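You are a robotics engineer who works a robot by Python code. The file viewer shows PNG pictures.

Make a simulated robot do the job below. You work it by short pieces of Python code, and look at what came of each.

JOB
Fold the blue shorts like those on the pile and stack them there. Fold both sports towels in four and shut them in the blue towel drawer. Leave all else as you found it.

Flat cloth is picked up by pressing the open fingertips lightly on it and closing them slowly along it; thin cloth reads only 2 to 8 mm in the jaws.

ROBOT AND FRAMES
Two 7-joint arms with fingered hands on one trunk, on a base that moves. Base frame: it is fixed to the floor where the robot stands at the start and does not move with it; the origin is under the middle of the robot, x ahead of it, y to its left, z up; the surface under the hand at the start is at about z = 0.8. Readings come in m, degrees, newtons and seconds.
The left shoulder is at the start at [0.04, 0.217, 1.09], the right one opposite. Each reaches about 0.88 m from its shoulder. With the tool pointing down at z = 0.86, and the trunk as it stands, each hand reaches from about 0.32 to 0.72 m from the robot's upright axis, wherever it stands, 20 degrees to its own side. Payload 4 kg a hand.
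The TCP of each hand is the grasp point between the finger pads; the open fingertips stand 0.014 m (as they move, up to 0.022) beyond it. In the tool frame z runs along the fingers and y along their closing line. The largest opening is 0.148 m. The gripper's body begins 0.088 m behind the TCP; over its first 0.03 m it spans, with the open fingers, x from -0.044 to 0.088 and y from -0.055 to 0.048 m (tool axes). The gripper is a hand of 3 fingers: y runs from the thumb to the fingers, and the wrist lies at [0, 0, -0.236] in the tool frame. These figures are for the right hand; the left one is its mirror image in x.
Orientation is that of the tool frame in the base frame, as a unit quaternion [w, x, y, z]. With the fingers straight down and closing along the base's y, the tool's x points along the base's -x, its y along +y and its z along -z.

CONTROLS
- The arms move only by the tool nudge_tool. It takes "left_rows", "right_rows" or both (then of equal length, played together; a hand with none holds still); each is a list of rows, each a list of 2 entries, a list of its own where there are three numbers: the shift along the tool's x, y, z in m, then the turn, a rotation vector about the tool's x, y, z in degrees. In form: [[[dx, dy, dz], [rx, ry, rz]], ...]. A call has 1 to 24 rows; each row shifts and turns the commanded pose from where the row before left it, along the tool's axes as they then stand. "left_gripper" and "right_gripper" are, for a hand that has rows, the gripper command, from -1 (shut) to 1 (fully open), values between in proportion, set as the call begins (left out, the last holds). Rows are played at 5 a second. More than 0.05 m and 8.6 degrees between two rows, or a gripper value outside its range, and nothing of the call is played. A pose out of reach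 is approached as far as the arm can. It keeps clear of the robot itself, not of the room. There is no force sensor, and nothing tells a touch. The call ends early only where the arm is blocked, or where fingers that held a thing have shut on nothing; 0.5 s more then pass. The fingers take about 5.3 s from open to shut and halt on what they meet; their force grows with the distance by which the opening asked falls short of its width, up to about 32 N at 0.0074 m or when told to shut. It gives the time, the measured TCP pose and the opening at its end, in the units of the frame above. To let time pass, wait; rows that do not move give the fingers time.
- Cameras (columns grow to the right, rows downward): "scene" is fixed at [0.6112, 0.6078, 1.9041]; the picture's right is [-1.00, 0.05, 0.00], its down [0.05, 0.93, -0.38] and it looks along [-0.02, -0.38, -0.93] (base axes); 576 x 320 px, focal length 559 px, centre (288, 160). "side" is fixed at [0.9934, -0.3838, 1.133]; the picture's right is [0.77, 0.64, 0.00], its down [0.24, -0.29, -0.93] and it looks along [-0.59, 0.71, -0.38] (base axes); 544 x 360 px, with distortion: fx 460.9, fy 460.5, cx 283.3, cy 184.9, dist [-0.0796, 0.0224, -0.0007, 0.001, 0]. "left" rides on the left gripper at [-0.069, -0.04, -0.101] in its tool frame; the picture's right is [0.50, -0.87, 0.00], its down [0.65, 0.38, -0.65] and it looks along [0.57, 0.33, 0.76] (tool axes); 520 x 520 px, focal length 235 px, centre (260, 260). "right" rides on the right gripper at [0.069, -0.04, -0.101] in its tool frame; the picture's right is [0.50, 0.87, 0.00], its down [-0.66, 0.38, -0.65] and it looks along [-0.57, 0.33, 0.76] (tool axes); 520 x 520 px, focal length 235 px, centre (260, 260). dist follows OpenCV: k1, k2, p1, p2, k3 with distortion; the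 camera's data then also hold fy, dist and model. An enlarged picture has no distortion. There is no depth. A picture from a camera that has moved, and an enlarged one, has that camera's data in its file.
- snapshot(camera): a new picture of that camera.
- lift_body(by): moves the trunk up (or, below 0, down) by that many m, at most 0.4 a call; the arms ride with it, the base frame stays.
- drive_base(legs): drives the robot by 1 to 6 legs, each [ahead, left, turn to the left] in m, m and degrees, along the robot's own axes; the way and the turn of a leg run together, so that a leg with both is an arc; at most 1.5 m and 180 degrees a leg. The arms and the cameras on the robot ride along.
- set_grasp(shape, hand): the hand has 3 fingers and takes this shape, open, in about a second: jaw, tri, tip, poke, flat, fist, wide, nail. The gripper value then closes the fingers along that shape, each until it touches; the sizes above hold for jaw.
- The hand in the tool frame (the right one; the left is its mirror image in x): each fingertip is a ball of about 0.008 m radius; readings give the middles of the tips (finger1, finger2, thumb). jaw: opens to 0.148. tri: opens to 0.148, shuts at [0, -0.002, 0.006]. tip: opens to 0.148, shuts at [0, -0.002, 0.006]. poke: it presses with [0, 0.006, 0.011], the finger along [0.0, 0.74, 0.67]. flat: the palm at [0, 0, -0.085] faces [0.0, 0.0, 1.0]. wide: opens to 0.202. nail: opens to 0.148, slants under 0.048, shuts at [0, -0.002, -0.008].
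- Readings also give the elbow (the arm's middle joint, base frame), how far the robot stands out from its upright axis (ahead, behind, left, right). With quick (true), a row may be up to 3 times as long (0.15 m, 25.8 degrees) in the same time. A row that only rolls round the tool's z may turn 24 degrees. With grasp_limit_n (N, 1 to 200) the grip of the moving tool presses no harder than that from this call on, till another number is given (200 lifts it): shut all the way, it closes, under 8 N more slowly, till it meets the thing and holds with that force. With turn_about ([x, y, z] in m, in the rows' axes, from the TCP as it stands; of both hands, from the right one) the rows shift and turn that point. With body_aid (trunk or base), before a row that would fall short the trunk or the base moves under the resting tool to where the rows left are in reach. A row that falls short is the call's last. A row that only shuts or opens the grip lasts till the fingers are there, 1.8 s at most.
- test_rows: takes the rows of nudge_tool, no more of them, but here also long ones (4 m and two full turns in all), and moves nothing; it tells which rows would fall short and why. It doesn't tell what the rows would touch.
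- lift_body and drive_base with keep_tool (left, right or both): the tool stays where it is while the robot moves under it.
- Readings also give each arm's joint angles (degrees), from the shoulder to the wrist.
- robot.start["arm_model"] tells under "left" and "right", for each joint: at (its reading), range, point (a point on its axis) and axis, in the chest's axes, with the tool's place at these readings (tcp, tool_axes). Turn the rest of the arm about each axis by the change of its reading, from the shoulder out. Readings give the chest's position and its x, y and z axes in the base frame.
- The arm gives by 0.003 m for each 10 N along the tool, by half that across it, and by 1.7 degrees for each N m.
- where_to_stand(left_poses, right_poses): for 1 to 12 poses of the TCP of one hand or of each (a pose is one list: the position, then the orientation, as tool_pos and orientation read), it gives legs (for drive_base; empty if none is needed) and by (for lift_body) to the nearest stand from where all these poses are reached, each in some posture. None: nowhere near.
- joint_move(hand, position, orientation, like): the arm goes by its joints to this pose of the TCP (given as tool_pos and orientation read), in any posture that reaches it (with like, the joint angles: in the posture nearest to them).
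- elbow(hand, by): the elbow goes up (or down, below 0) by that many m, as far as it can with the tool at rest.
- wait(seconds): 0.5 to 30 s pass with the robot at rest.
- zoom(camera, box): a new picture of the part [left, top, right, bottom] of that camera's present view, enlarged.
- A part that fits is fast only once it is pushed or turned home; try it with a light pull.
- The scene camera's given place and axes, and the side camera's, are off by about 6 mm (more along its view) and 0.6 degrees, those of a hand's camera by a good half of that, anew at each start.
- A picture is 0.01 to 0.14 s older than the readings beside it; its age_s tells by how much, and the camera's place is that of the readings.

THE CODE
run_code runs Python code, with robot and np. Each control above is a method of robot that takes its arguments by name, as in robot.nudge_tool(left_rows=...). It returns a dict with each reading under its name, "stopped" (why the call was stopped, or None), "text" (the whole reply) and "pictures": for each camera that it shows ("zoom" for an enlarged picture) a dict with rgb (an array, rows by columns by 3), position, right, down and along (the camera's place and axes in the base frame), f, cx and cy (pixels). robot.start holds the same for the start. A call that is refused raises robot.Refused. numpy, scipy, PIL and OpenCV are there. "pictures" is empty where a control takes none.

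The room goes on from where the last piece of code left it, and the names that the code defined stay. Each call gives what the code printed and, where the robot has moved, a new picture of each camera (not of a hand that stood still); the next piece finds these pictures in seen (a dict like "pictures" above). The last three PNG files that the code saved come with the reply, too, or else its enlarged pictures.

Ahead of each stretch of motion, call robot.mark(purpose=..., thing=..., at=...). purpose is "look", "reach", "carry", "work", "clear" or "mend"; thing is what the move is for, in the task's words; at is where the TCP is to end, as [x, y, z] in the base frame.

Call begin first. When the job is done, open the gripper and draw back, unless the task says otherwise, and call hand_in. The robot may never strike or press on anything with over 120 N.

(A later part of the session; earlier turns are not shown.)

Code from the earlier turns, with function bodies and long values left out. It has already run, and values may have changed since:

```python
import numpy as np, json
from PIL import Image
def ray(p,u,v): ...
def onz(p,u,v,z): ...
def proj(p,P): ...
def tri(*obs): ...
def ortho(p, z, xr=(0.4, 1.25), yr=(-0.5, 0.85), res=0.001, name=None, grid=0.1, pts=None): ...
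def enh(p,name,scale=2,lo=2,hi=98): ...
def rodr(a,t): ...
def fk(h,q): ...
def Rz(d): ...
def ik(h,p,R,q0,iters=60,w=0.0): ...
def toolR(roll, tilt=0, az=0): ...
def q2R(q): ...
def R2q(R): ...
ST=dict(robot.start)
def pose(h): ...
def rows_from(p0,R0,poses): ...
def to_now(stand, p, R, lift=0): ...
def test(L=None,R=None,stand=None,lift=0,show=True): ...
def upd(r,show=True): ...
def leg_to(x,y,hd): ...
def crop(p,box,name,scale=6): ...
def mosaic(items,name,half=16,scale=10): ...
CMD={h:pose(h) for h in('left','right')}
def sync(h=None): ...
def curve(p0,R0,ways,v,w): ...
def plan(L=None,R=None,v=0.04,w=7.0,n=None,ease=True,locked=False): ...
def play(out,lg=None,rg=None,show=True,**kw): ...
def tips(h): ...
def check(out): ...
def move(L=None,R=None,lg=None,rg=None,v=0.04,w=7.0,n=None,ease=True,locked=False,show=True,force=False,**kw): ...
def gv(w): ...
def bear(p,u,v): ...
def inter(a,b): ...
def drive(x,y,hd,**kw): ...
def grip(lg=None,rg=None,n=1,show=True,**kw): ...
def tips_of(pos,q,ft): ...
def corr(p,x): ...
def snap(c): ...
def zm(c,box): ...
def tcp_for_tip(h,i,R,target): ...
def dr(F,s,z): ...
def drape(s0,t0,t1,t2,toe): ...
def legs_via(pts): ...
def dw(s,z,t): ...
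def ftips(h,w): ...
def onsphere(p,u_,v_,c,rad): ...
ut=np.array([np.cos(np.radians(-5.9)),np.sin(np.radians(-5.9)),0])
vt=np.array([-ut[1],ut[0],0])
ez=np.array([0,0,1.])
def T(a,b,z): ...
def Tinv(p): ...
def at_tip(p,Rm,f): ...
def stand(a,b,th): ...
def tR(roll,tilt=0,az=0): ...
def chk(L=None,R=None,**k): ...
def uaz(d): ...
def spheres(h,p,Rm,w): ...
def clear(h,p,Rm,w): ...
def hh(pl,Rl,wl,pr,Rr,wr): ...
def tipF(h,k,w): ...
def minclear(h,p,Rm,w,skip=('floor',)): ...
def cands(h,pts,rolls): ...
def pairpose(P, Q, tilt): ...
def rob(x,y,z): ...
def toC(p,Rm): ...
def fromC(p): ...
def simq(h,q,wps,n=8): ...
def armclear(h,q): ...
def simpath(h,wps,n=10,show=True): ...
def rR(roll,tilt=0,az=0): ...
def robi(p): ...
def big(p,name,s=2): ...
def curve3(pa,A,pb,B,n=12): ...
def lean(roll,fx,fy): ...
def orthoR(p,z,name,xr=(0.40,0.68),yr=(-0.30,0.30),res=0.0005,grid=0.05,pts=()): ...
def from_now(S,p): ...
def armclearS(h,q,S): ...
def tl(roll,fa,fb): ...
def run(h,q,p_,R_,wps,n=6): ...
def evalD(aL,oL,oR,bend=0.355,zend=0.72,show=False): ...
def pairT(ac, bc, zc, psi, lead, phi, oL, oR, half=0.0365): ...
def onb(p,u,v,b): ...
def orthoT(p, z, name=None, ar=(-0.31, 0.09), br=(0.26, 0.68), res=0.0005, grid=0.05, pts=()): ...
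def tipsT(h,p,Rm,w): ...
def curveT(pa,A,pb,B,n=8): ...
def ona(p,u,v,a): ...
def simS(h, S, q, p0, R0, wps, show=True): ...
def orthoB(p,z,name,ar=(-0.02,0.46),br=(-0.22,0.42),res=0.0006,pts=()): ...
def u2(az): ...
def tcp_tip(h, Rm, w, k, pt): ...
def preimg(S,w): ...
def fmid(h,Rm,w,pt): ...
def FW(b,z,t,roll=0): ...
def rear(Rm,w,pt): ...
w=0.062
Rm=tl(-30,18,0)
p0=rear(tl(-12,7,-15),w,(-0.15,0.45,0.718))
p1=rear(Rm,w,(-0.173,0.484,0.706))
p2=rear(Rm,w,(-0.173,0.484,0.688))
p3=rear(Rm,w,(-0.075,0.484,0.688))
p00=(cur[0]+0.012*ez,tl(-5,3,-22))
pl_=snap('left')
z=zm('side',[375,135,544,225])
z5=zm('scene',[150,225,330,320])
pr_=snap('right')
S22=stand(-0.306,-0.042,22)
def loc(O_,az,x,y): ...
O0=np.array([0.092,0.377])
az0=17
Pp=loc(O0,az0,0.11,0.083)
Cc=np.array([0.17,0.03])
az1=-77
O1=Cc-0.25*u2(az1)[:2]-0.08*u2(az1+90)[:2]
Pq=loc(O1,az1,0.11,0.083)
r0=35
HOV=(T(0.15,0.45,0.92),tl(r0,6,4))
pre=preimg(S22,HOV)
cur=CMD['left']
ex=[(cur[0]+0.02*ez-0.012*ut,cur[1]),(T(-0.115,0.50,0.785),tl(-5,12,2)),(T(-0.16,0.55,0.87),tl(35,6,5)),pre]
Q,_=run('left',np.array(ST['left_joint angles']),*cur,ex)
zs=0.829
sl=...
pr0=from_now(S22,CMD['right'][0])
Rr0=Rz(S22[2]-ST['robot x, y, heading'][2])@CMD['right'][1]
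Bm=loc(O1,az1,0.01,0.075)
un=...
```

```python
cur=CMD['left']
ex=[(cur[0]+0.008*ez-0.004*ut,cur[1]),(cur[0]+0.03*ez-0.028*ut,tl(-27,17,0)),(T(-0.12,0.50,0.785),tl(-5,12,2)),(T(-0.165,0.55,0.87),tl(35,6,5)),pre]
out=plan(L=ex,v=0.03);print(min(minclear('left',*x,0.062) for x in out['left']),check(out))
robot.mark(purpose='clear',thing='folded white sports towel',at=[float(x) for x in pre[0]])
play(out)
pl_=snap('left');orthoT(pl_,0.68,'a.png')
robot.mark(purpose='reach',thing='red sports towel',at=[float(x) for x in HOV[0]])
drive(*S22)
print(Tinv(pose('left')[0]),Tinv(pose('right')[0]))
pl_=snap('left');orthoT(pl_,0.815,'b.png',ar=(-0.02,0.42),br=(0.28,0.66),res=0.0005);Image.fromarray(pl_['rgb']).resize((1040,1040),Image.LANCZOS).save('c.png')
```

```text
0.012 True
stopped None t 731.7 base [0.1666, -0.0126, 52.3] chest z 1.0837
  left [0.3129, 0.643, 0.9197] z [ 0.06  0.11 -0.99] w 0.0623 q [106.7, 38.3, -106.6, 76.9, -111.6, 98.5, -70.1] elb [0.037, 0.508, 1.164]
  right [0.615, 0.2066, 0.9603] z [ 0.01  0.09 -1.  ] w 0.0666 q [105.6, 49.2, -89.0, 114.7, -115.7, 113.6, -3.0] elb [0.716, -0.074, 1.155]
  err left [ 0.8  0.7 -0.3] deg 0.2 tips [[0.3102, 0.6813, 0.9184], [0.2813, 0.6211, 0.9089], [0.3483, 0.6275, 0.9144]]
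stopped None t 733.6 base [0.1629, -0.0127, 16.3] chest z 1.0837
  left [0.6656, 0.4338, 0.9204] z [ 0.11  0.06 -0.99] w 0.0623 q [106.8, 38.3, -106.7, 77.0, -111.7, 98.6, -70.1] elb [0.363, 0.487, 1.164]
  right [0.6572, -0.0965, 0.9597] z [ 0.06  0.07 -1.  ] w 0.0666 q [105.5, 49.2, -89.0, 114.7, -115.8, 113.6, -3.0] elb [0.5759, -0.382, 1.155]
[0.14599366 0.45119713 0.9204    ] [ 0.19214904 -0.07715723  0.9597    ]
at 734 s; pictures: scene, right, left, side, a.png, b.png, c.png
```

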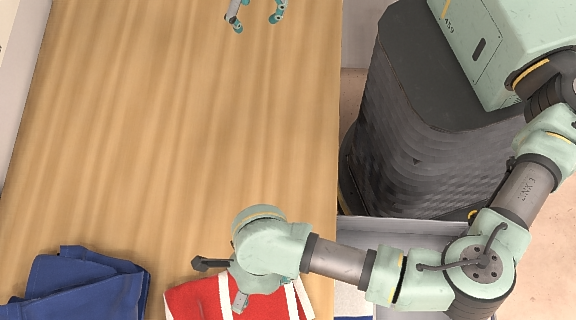

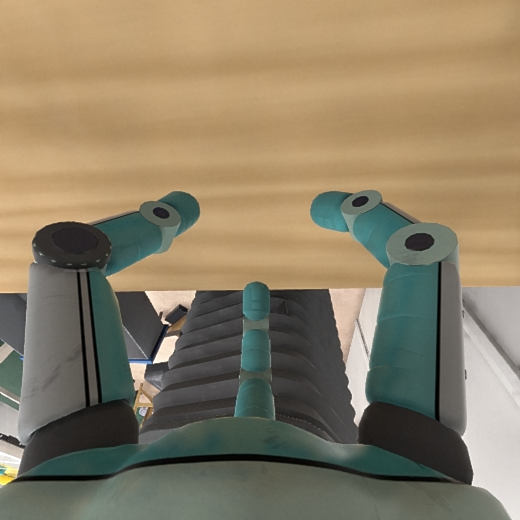

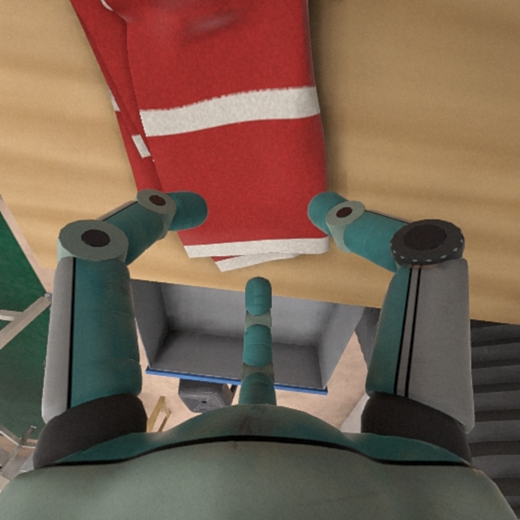

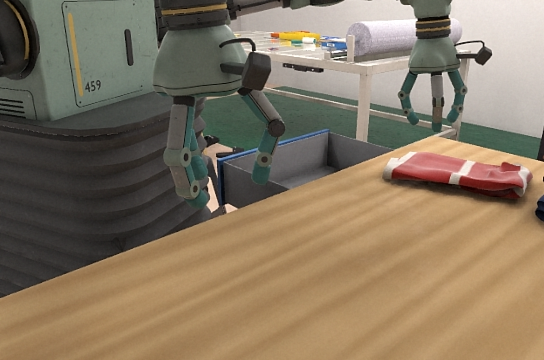

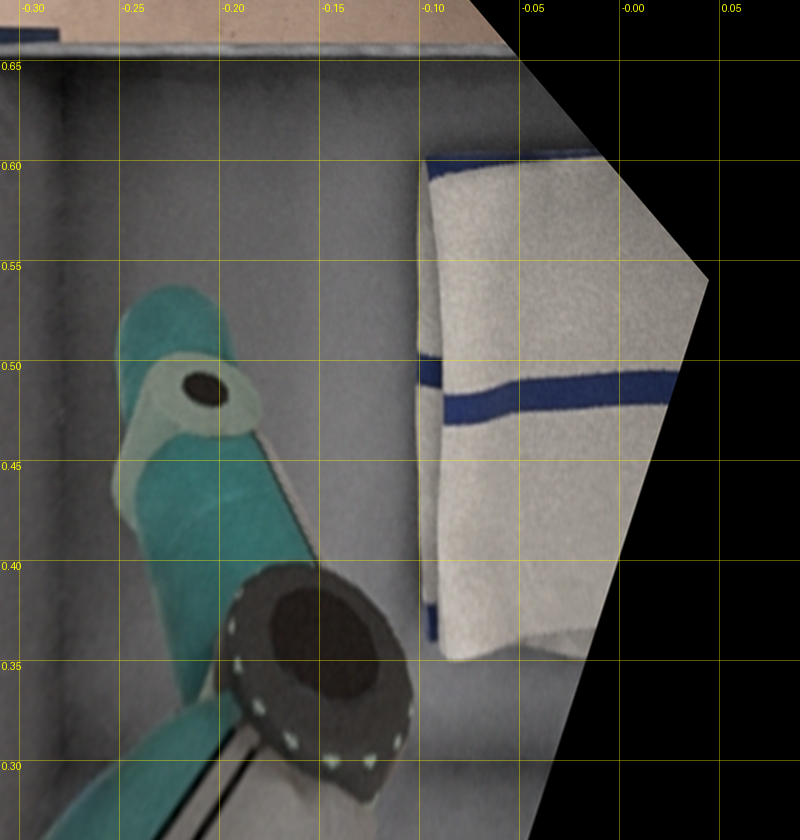

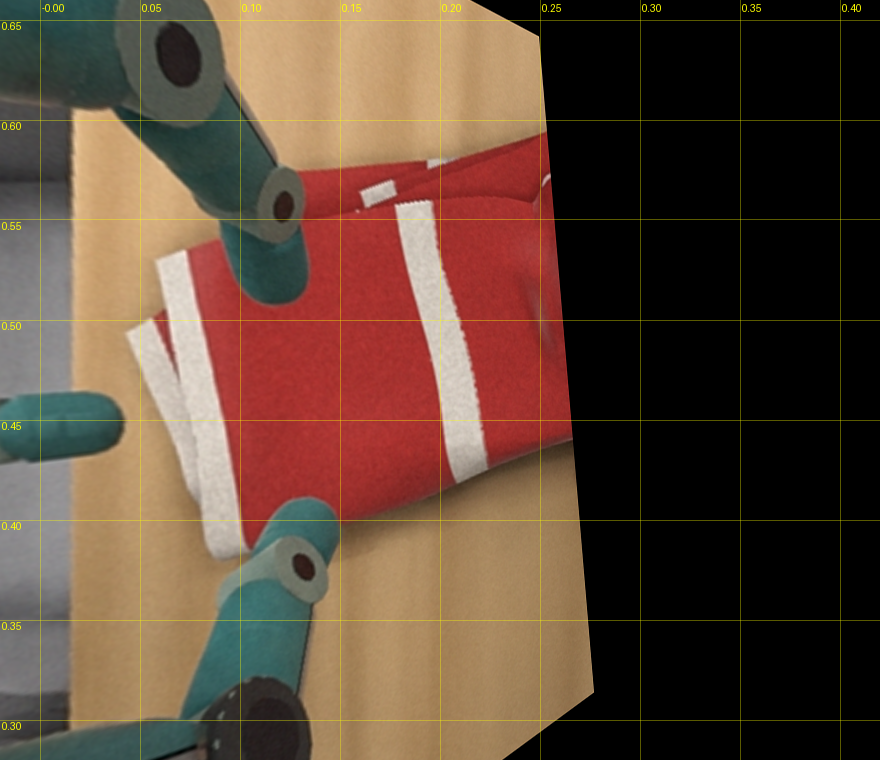

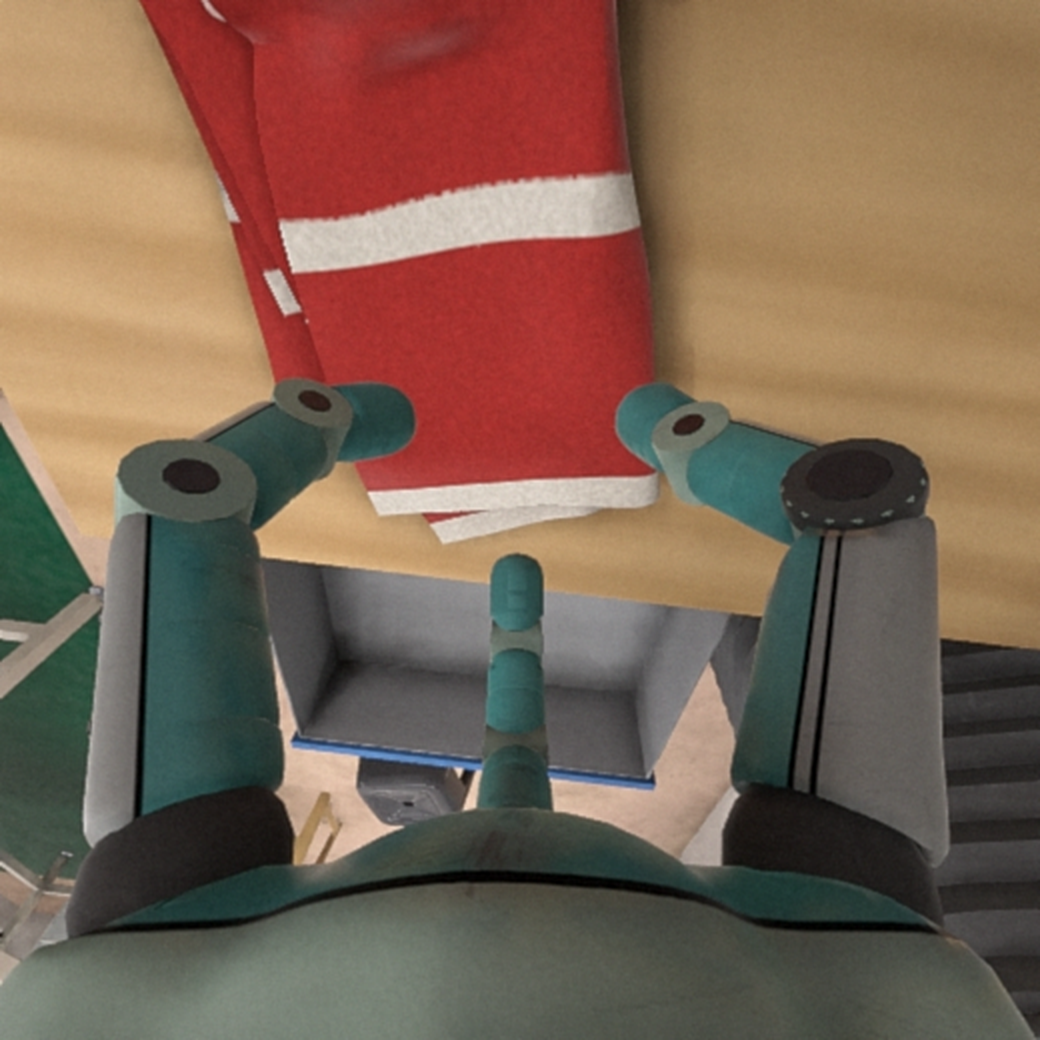

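```python
print(simpath('left',sl))
robot.mark(purpose='reach',thing='red sports towel',at=[float(x) for x in sl[1][0]])
move(L=[(T(0.168,0.482,0.868),tl(r0,1,0)),sl[1]],lg=gv(0.08),v=0.016)
pl_=snap('left');Image.fromarray(pl_['rgb']).resize((1040,1040),Image.LANCZOS).save('c.png')
robot.mark(purpose='carry',thing='red sports towel to the free part of the table',at=[float(x) for x in sl[-1][0]])
move(L=sl[2:],v=0.018,w=5)
s=snap('scene');z5=zm('scene',[130,30,360,290]);orthoB(z5,0.815,'a.png');
pl_=snap('left');orthoB(pl_,0.815,'b.png')
```

```text
left [97.0, 28.0, -109.0, 47.0, -106.0, 100.0, -92.0] 0.0001 elbow [-0.1, 0.432, 1.119]
   left [94.0, 28.0, -108.0, 46.0, -106.0, 97.0, -90.0] 0.0 elbow [-0.098, 0.432, 1.101]
   left [96.0, 29.0, -107.0, 66.0, -108.0, 95.0, -84.0] 0.0002 elbow [-0.106, 0.439, 1.111]
   left [98.0, 24.0, -108.0, 82.0, -108.0, 92.0, -104.0] 0.0 elbow [-0.083, 0.414, 1.123]
   left [99.0, 14.0, -107.0, 92.0, -108.0, 89.0, -123.0] 0.0 elbow [-0.046, 0.363, 1.133]
  min clear {'table': 0.205, 'front': 0.291, 'near': 0.25, 'far': 0.293, 'wall': 0.662}
0.205
stopped None t 735.6 base [0.1629, -0.0127, 16.3] chest z 1.0838
  left [0.6962, 0.4693, 0.8303] z [ 0. -0. -1.] w 0.0796 q [95.1, 28.9, -108.0, 48.9, -105.7, 97.1, -88.6] elb [0.415, 0.448, 1.105]
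  right [0.6567, -0.0956, 0.9601] z [ 0.06  0.07 -1.  ] w 0.0666 q [105.6, 49.2, -89.1, 114.8, -115.8, 113.7, -3.0] elb [0.5759, -0.382, 1.155]
  err left [-0.   1.1  1.3] deg 0.2 tips [[0.7195, 0.5098, 0.8243], [0.6476, 0.4699, 0.8248], [0.7188, 0.4277, 0.8248]]
stopped None t 740.5 base [0.1629, -0.0127, 16.3] chest z 1.0837
  left [0.6322, 0.1527, 0.8296] z [ 0.  0. -1.] w 0.0799 q [100.0, 14.0, -107.8, 92.7, -107.2, 88.5, -121.2] elb [0.464, 0.368, 1.138]
  right [0.6571, -0.096, 0.9598] z [ 0.06  0.07 -1.  ] w 0.0666 q [105.6, 49.1, -89.1, 114.7, -115.8, 113.6, -3.1] elb [0.5759, -0.382, 1.155]
  err left [0.3 1.  0.6] deg 0.4 tips [[0.6711, 0.1267, 0.8238], [0.636, 0.2015, 0.8243], [0.5883, 0.1315, 0.8236]]
at 740 s; pictures: scene, left, side, c.png, a.png, b.png
```

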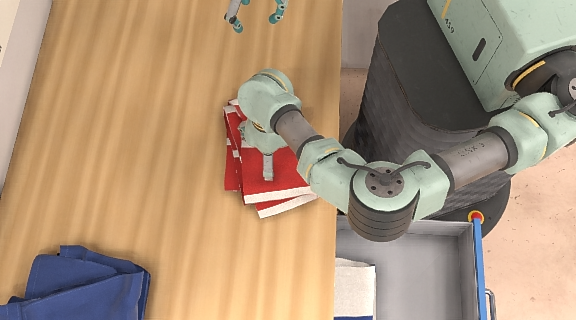

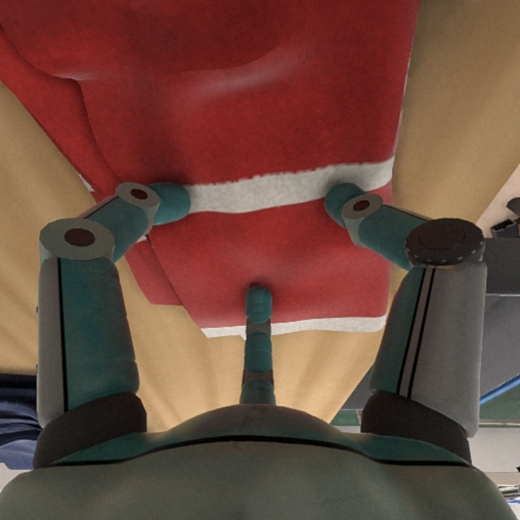

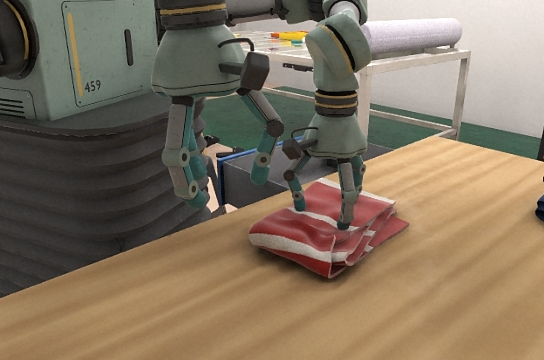

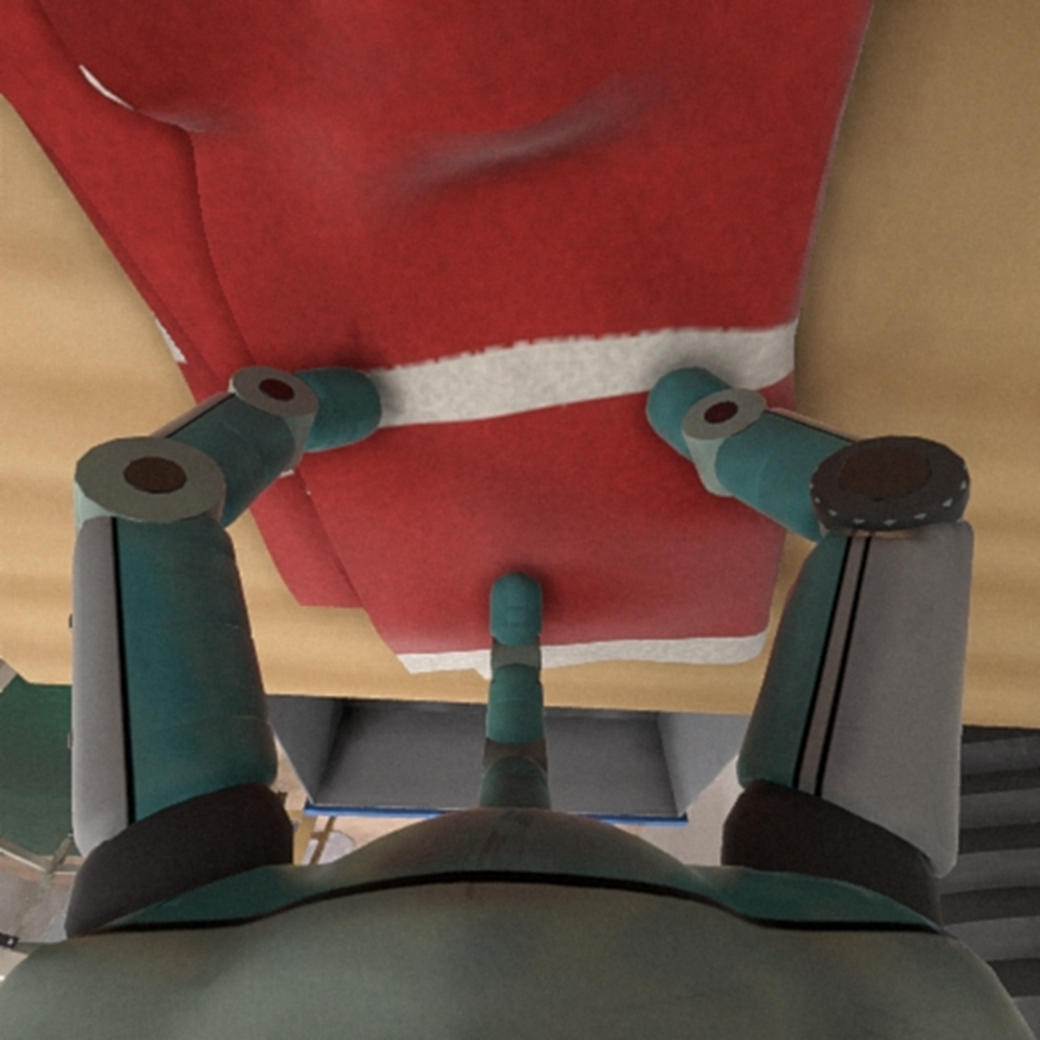

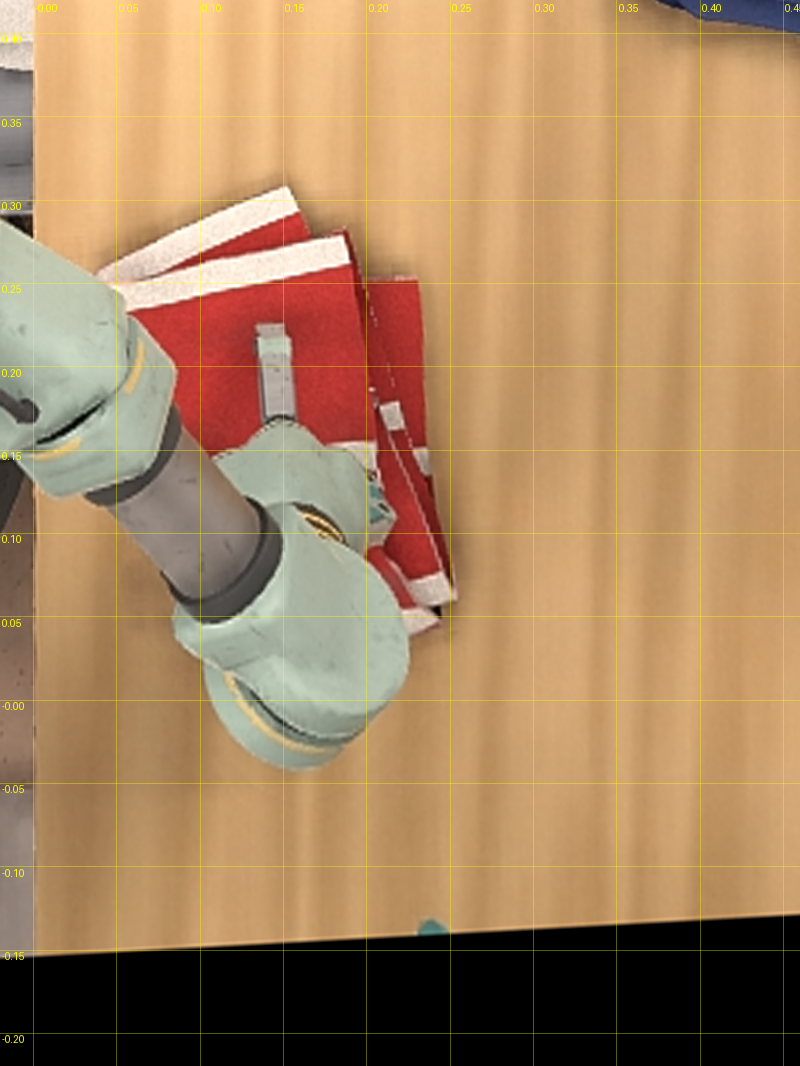

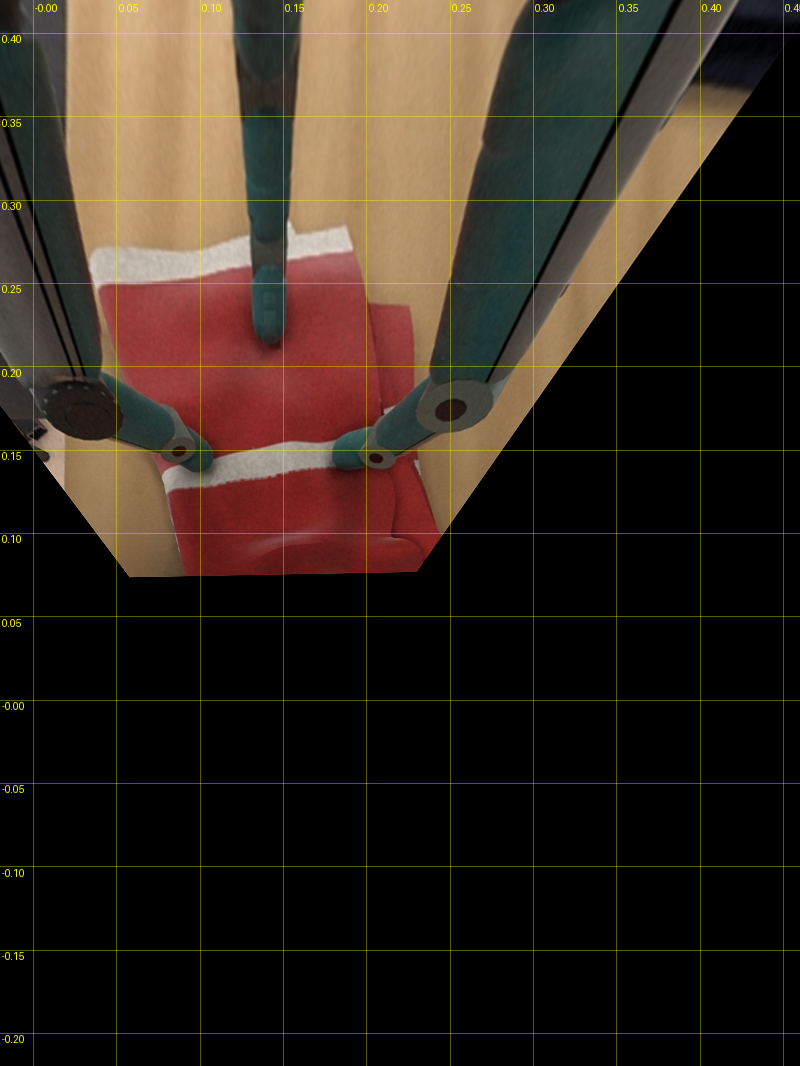

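```python
cur=CMD['left']
d=0.02*ut-0.04*vt
robot.mark(purpose='carry',thing='red sports towel to the free part of the table',at=[float(x) for x in cur[0]+d])
move(L=[(cur[0]+d,cur[1])],v=0.014,show=False)
Lh=[(cur[0]+d+0.025*ez+0.003*vt,tl(-56,0,0)),(T(0.135,0.235,0.868),tl(-40,0,0))]
Rh_=[(T(0.255,0.03,0.925),tl(185,2,2)),(T(0.272,0.115,0.87),tl(215,0,0))]
out=plan(L=Lh,R=Rh_,locked=True,v=0.025)
print(check(out),min(hh(pl,Rl,0.08,pr,Rr,0.066) for (pl,Rl),(pr,Rr) in zip(out['left'],out['right'])),simpath('left',Lh),simpath('right',Rh_))
```

```text
left [101.0, 8.0, -106.0, 85.0, -104.0, 91.0, -121.0] 0.0 elbow [-0.029, 0.326, 1.148]
   left [103.0, 22.0, -108.0, 92.0, -105.0, 92.0, -114.0] 0.0002 elbow [-0.081, 0.403, 1.158]
  min clear {'table': 0.207, 'front': 0.327, 'near': 0.286, 'far': 0.393, 'wall': 0.622}
   right [103.0, 29.0, -97.0, 88.0, -114.0, 106.0, -48.0] 0.0001 elbow [0.171, -0.247, 1.155]
   right [98.0, 13.0, -102.0, 65.0, -111.0, 102.0, -83.0] 0.0002 elbow [0.164, -0.142, 1.127]
  min clear {'table': 0.246, 'front': 0.603, 'near': 0.366, 'far': 0.603, 'wall': 0.13}
True (0.021, 'kn', 'dip') 0.207 0.13
at 742 s; pictures: scene, left, side
```

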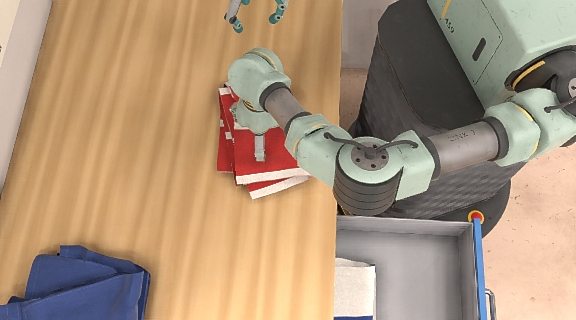

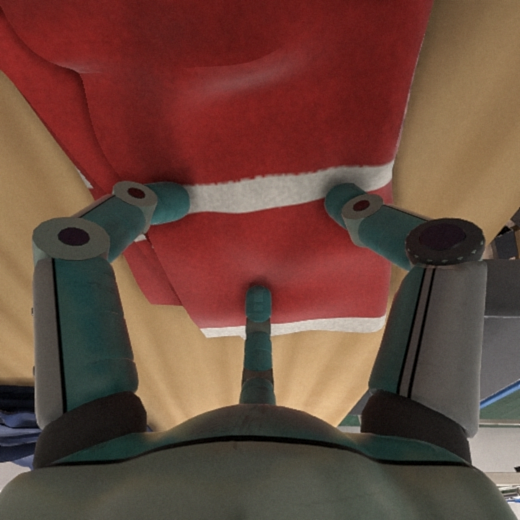

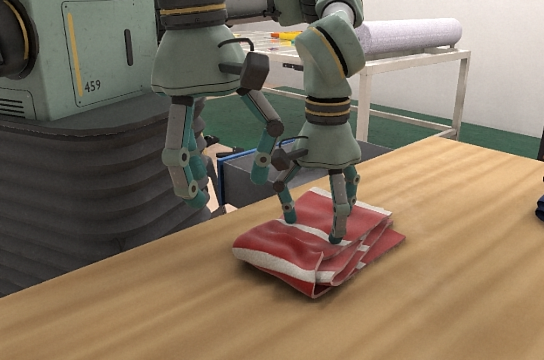

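```python
z5=zm('scene',[190,70,340,220]);orthoT(z5,0.806,'a.png',ar=(0.02,0.32),br=(-0.02,0.32),res=0.0003,grid=0.02)
z=zm('side',[220,170,420,310]);Image.fromarray(z['rgb']).resize((1088,720),Image.LANCZOS).save('b.png')
```

```text
at 742 s; pictures: a.png, b.png
```

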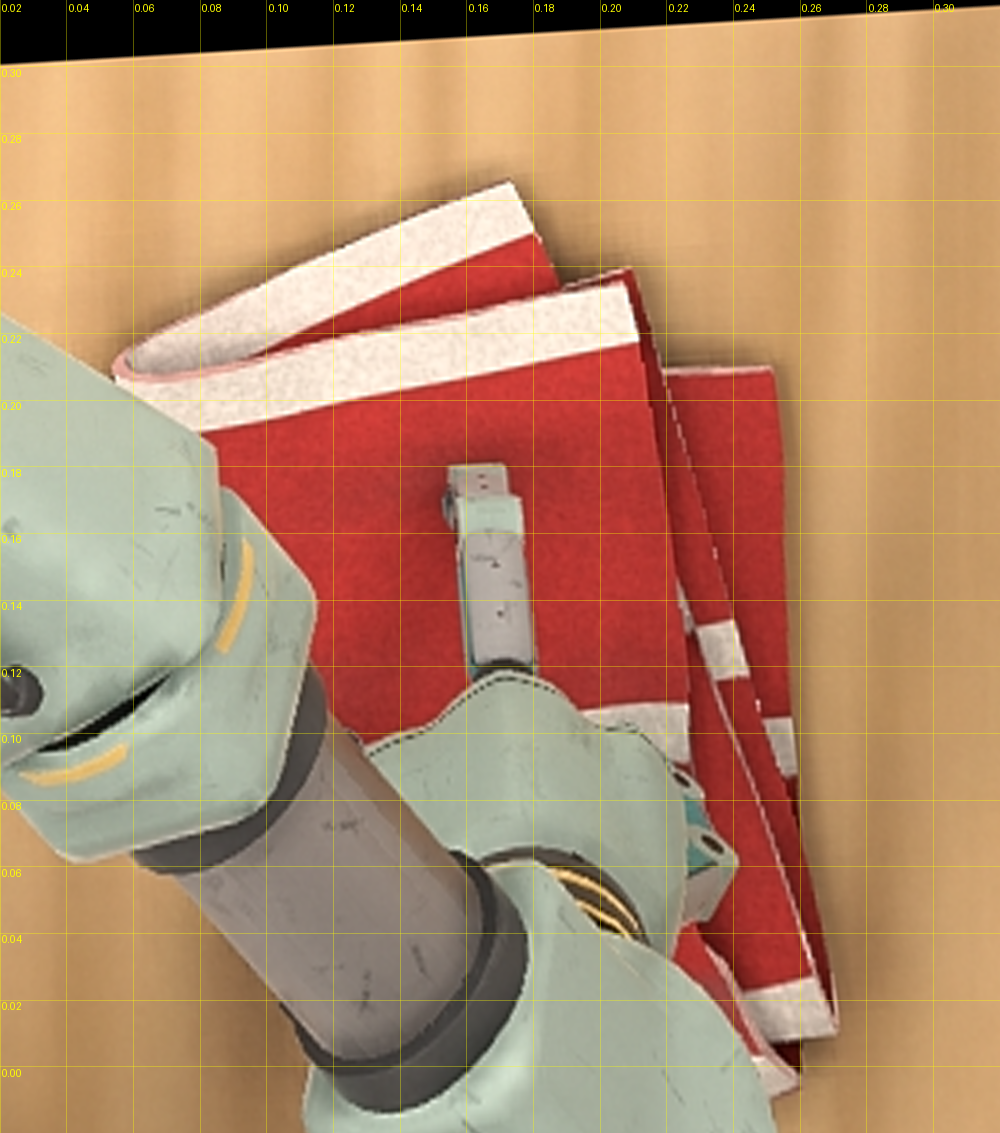

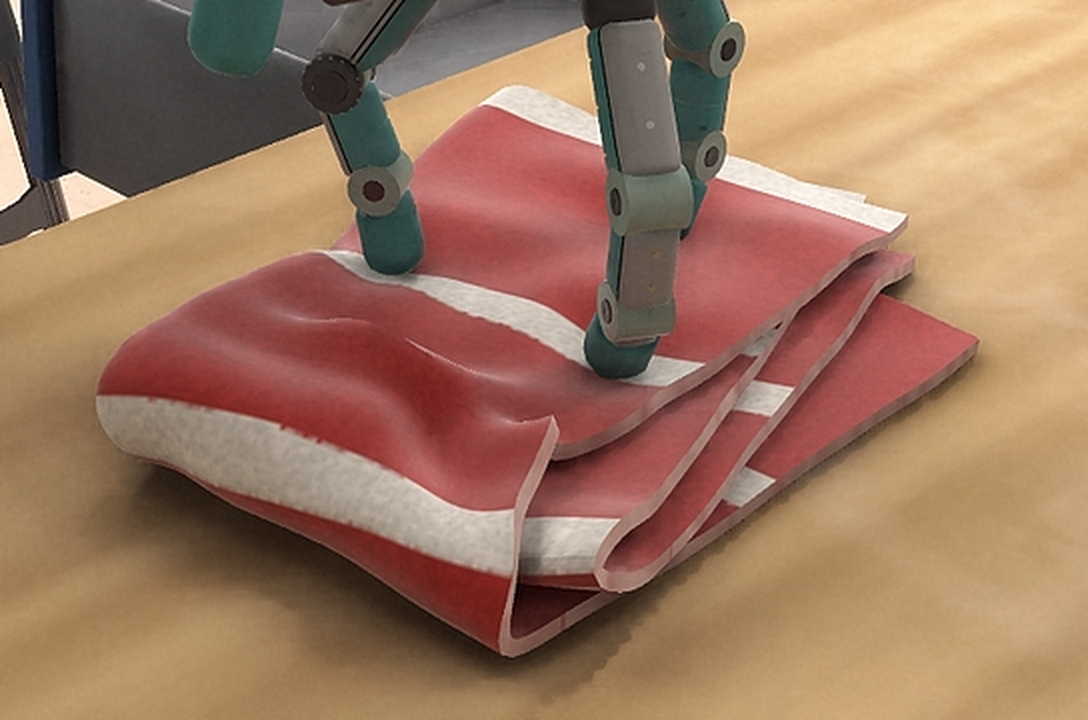

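```python
cur=CMD['left']
zP=0.8185
LP=(T(0.134,0.261,zP),tl(-41,0,0));RP=(T(0.266,0.166,zP),tl(215,0,0))
print(tipsT('left',*LP,0.05),tipsT('right',*RP,0.0666),hh(*LP,0.05,*RP,0.0666))
La=[(cur[0]+0.028*ez+0.004*vt,tl(-57,0,0)),(T(0.142,0.22,0.872),tl(-47,0,0)),(T(0.134,0.261,0.862),tl(-41,0,0)),(T(0.134,0.261,0.845),tl(-41,0,0))]
Ra=[(T(0.21,-0.05,0.955),tl(152,5,4)),(T(0.25,0.03,0.925),tl(182,2,2)),(T(0.268,0.12,0.878),tl(208,0,0)),(T(0.266,0.166,0.845),tl(215,0,0))]
out=plan(L=La,R=Ra,locked=True,v=0.025)
print(len(out['left']),check(out),min(hh(pl,Rl,0.07,pr,Rr,0.066) for (pl,Rl),(pr,Rr) in zip(out['left'],out['right'])),simpath('left',La,show=False),simpath('right',Ra))
robot.mark(purpose='reach',thing='red sports towel',at=[float(x) for x in LP[0]])
o1={h:v[:3] for h,v in out.items()};o2={h:v[3:] for h,v in out.items()}
print([round(float(p[2]),3) for p,_ in out['left']])
```

```text
[[0.1124, 0.2361, 0.8125], [0.1233, 0.2922, 0.8125], [0.1664, 0.2547, 0.8125]] [[0.2423, 0.1998, 0.8125], [0.3071, 0.1696, 0.8125], [0.2485, 0.1286, 0.8125]] (0.032, 'kn', 'kn')
   right [105.0, 44.0, -91.0, 110.0, -118.0, 111.0, -10.0] 0.0001 elbow [0.153, -0.342, 1.156]
   right [103.0, 29.0, -97.0, 89.0, -114.0, 106.0, -44.0] 0.0001 elbow [0.171, -0.248, 1.155]
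   right [98.0, 12.0, -101.0, 65.0, -111.0, 103.0, -76.0] 0.0002 elbow [0.163, -0.139, 1.131]
   right [94.0, 4.0, -102.0, 53.0, -111.0, 101.0, -85.0] 0.0001 elbow [0.147, -0.086, 1.106]
  min clear {'table': 0.221, 'front': 0.566, 'near': 0.326, 'far': 0.548, 'wall': 0.121}
14 True (0.028, 'kn', 'kn') 0.208 0.121
[0.841, 0.857, 0.863, 0.867, 0.87, 0.872, 0.872, 0.871, 0.869, 0.866, 0.862, 0.857, 0.849, 0.845]
at 742 s; pictures: scene, side
```

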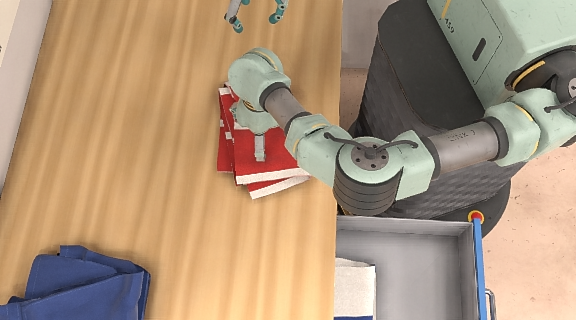

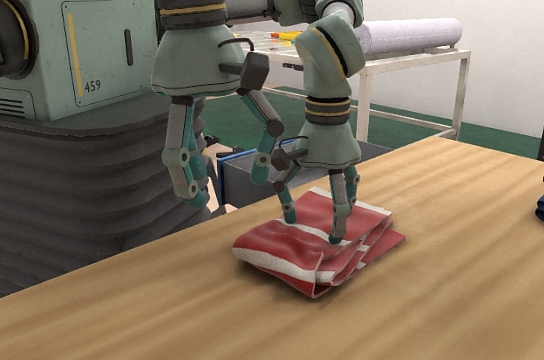

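```python
play(out,lg=gv(0.05))
pl_=snap('left');pr_=snap('right')
pts=[t[:2] for t in tipsT('left',*LP,0.05)+tipsT('right',*RP,0.0666)]
orthoT(pl_,0.809,'a.png',ar=(0.02,0.32),br=(0.05,0.32),res=0.0003,grid=0.02,pts=pts)
orthoT(pr_,0.807,'b.png',ar=(0.02,0.32),br=(0.05,0.32),res=0.0003,grid=0.02,pts=pts)
```

```text
stopped None t 746.2 base [0.1629, -0.0127, 16.3] chest z 1.0836
  left [0.6338, 0.2471, 0.8445] z [-0.  0. -1.] w 0.0493 q [101.6, 25.0, -108.4, 92.6, -107.1, 91.1, -115.7] elb [0.426, 0.427, 1.144]
  right [0.7565, 0.138, 0.8452] z [ 0. -0. -1.] w 0.0666 q [95.3, 4.9, -102.3, 55.9, -110.0, 100.0, -83.4] elb [0.613, -0.105, 1.112]
  err left [-0.3  1.3 -0.5] deg 0.3 tips [[0.664, 0.2382, 0.838], [0.6268, 0.2787, 0.838], [0.6094, 0.2247, 0.839]]
  err right [0.8 0.2 0.2] deg 0.2 tips [[0.7984, 0.137, 0.8389], [0.7347, 0.1016, 0.8392], [0.7368, 0.1737, 0.8391]]
at 746 s; pictures: scene, right, left, side, a.png, b.png
```

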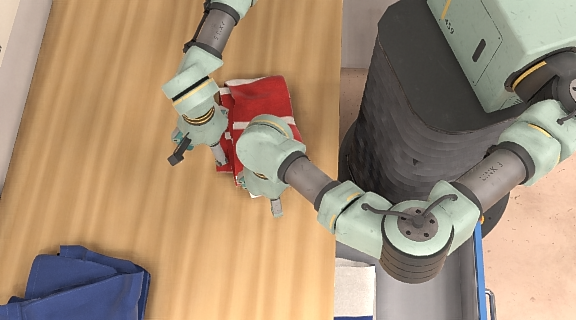

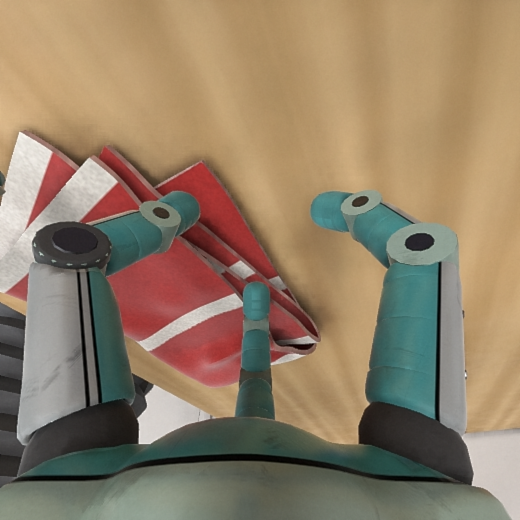

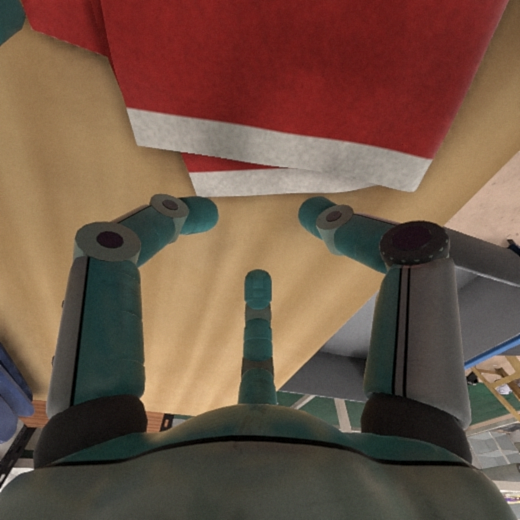

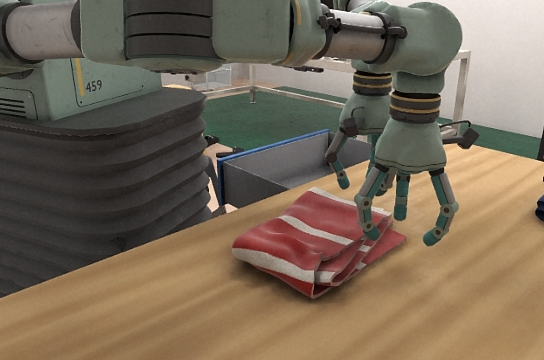

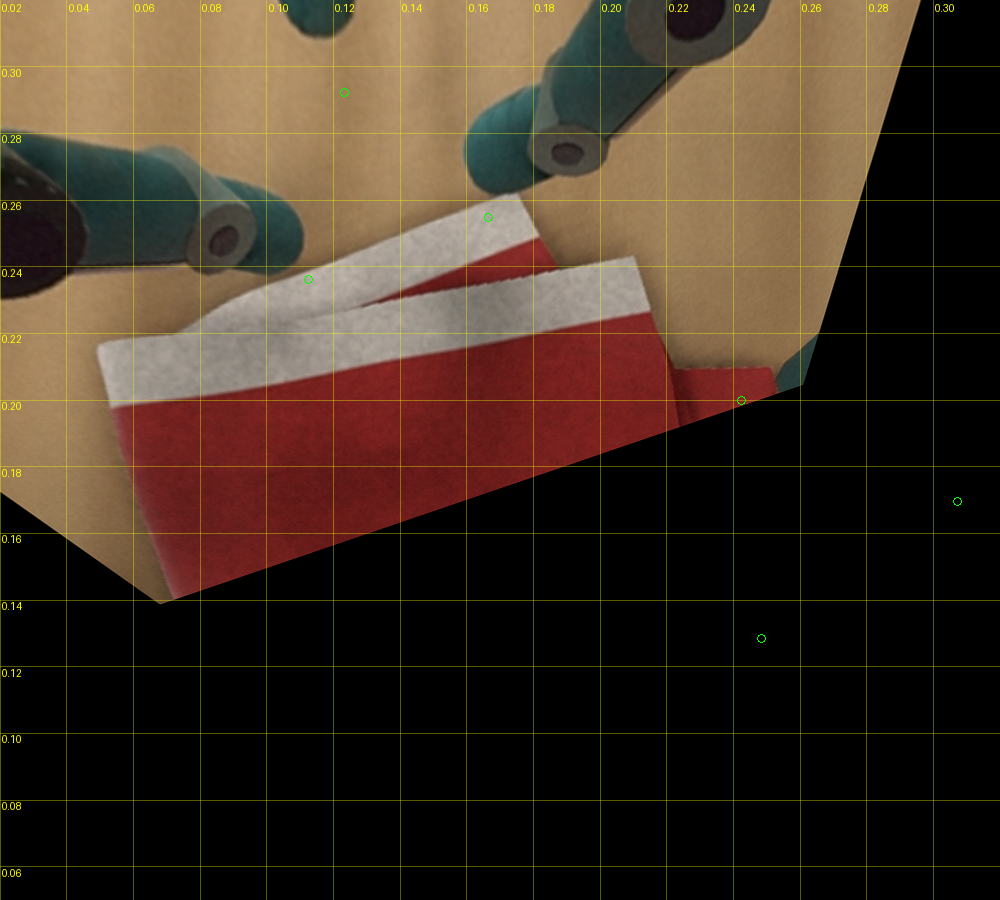

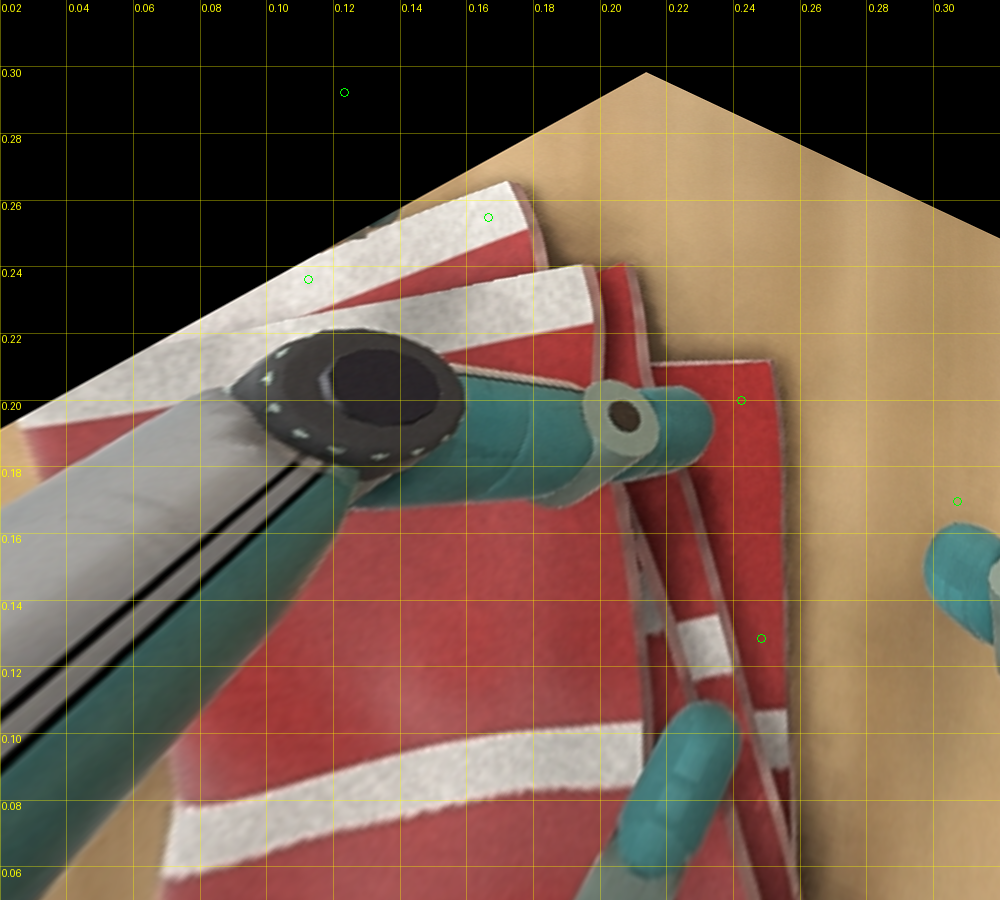

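```python
LP=(T(0.135,0.258,zP),tl(-41,0,0))
robot.mark(purpose='work',thing='draw out the top half of the red sports towel',at=[float(x) for x in T(0.135-0.07*0.24,0.258+0.07*0.97,zP)])
move(L=[LP],R=[RP],n=4)
move(L=[(T(0.135-0.07*0.24,0.258+0.07*0.97,zP),tl(-43,0,0))],v=0.011)
pl_=snap('left');pr_=snap('right')
z5=zm('scene',[190,70,350,250]);orthoT(z5,0.808,'a.png',ar=(-0.02,0.32),br=(-0.02,0.38),res=0.0004,grid=0.02)
z=zm('side',[220,150,440,310]);Image.fromarray(z['rgb']).resize((1088,720),Image.LANCZOS).save('b.png')
orthoT(pl_,0.809,'c.png',ar=(-0.02,0.32),br=(0.1,0.38),res=0.0004,grid=0.02)
```

```text
stopped None t 747.4 base [0.1629, -0.0127, 16.3] chest z 1.0836
  left [0.6342, 0.2438, 0.8185] z [-0.  0. -1.] w 0.0493 q [98.9, 24.3, -109.0, 92.3, -108.6, 88.8, -114.0] elb [0.431, 0.425, 1.128]
  right [0.756, 0.1377, 0.8193] z [ 0. -0. -1.] w 0.0662 q [92.8, 4.8, -102.6, 55.7, -110.6, 97.5, -82.2] elb [0.613, -0.105, 1.096]
  err left [-0.6  1.   0. ] deg 0.2 tips [[0.666, 0.2346, 0.8122], [0.6272, 0.2754, 0.8119], [0.6098, 0.2214, 0.8129]]
  err right [ 0.3 -0.1  0.8] deg 0.2 tips [[0.7979, 0.1367, 0.813], [0.7356, 0.1023, 0.8142], [0.7363, 0.1734, 0.8132]]
stopped None t 749.5 base [0.1629, -0.0127, 16.3] chest z 1.0836
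  left [0.6245, 0.3134, 0.818] z [ 0.  0. -1.] w 0.0497 q [100.0, 32.3, -111.3, 92.4, -107.9, 87.8, -124.0] elb [0.397, 0.464, 1.13]
  right [0.7561, 0.1377, 0.8194] z [-0. -0. -1.] w 0.0662 q [92.8, 4.8, -102.6, 55.5, -110.6, 97.6, -82.4] elb [0.613, -0.104, 1.096]
  err left [-0.6  1.4 -0.5] deg 0.2 tips [[0.656, 0.3031, 0.8118], [0.6186, 0.3452, 0.8115], [0.5994, 0.2919, 0.8123]]
at 750 s; pictures: scene, right, left, side, a.png, b.png, c.png
```

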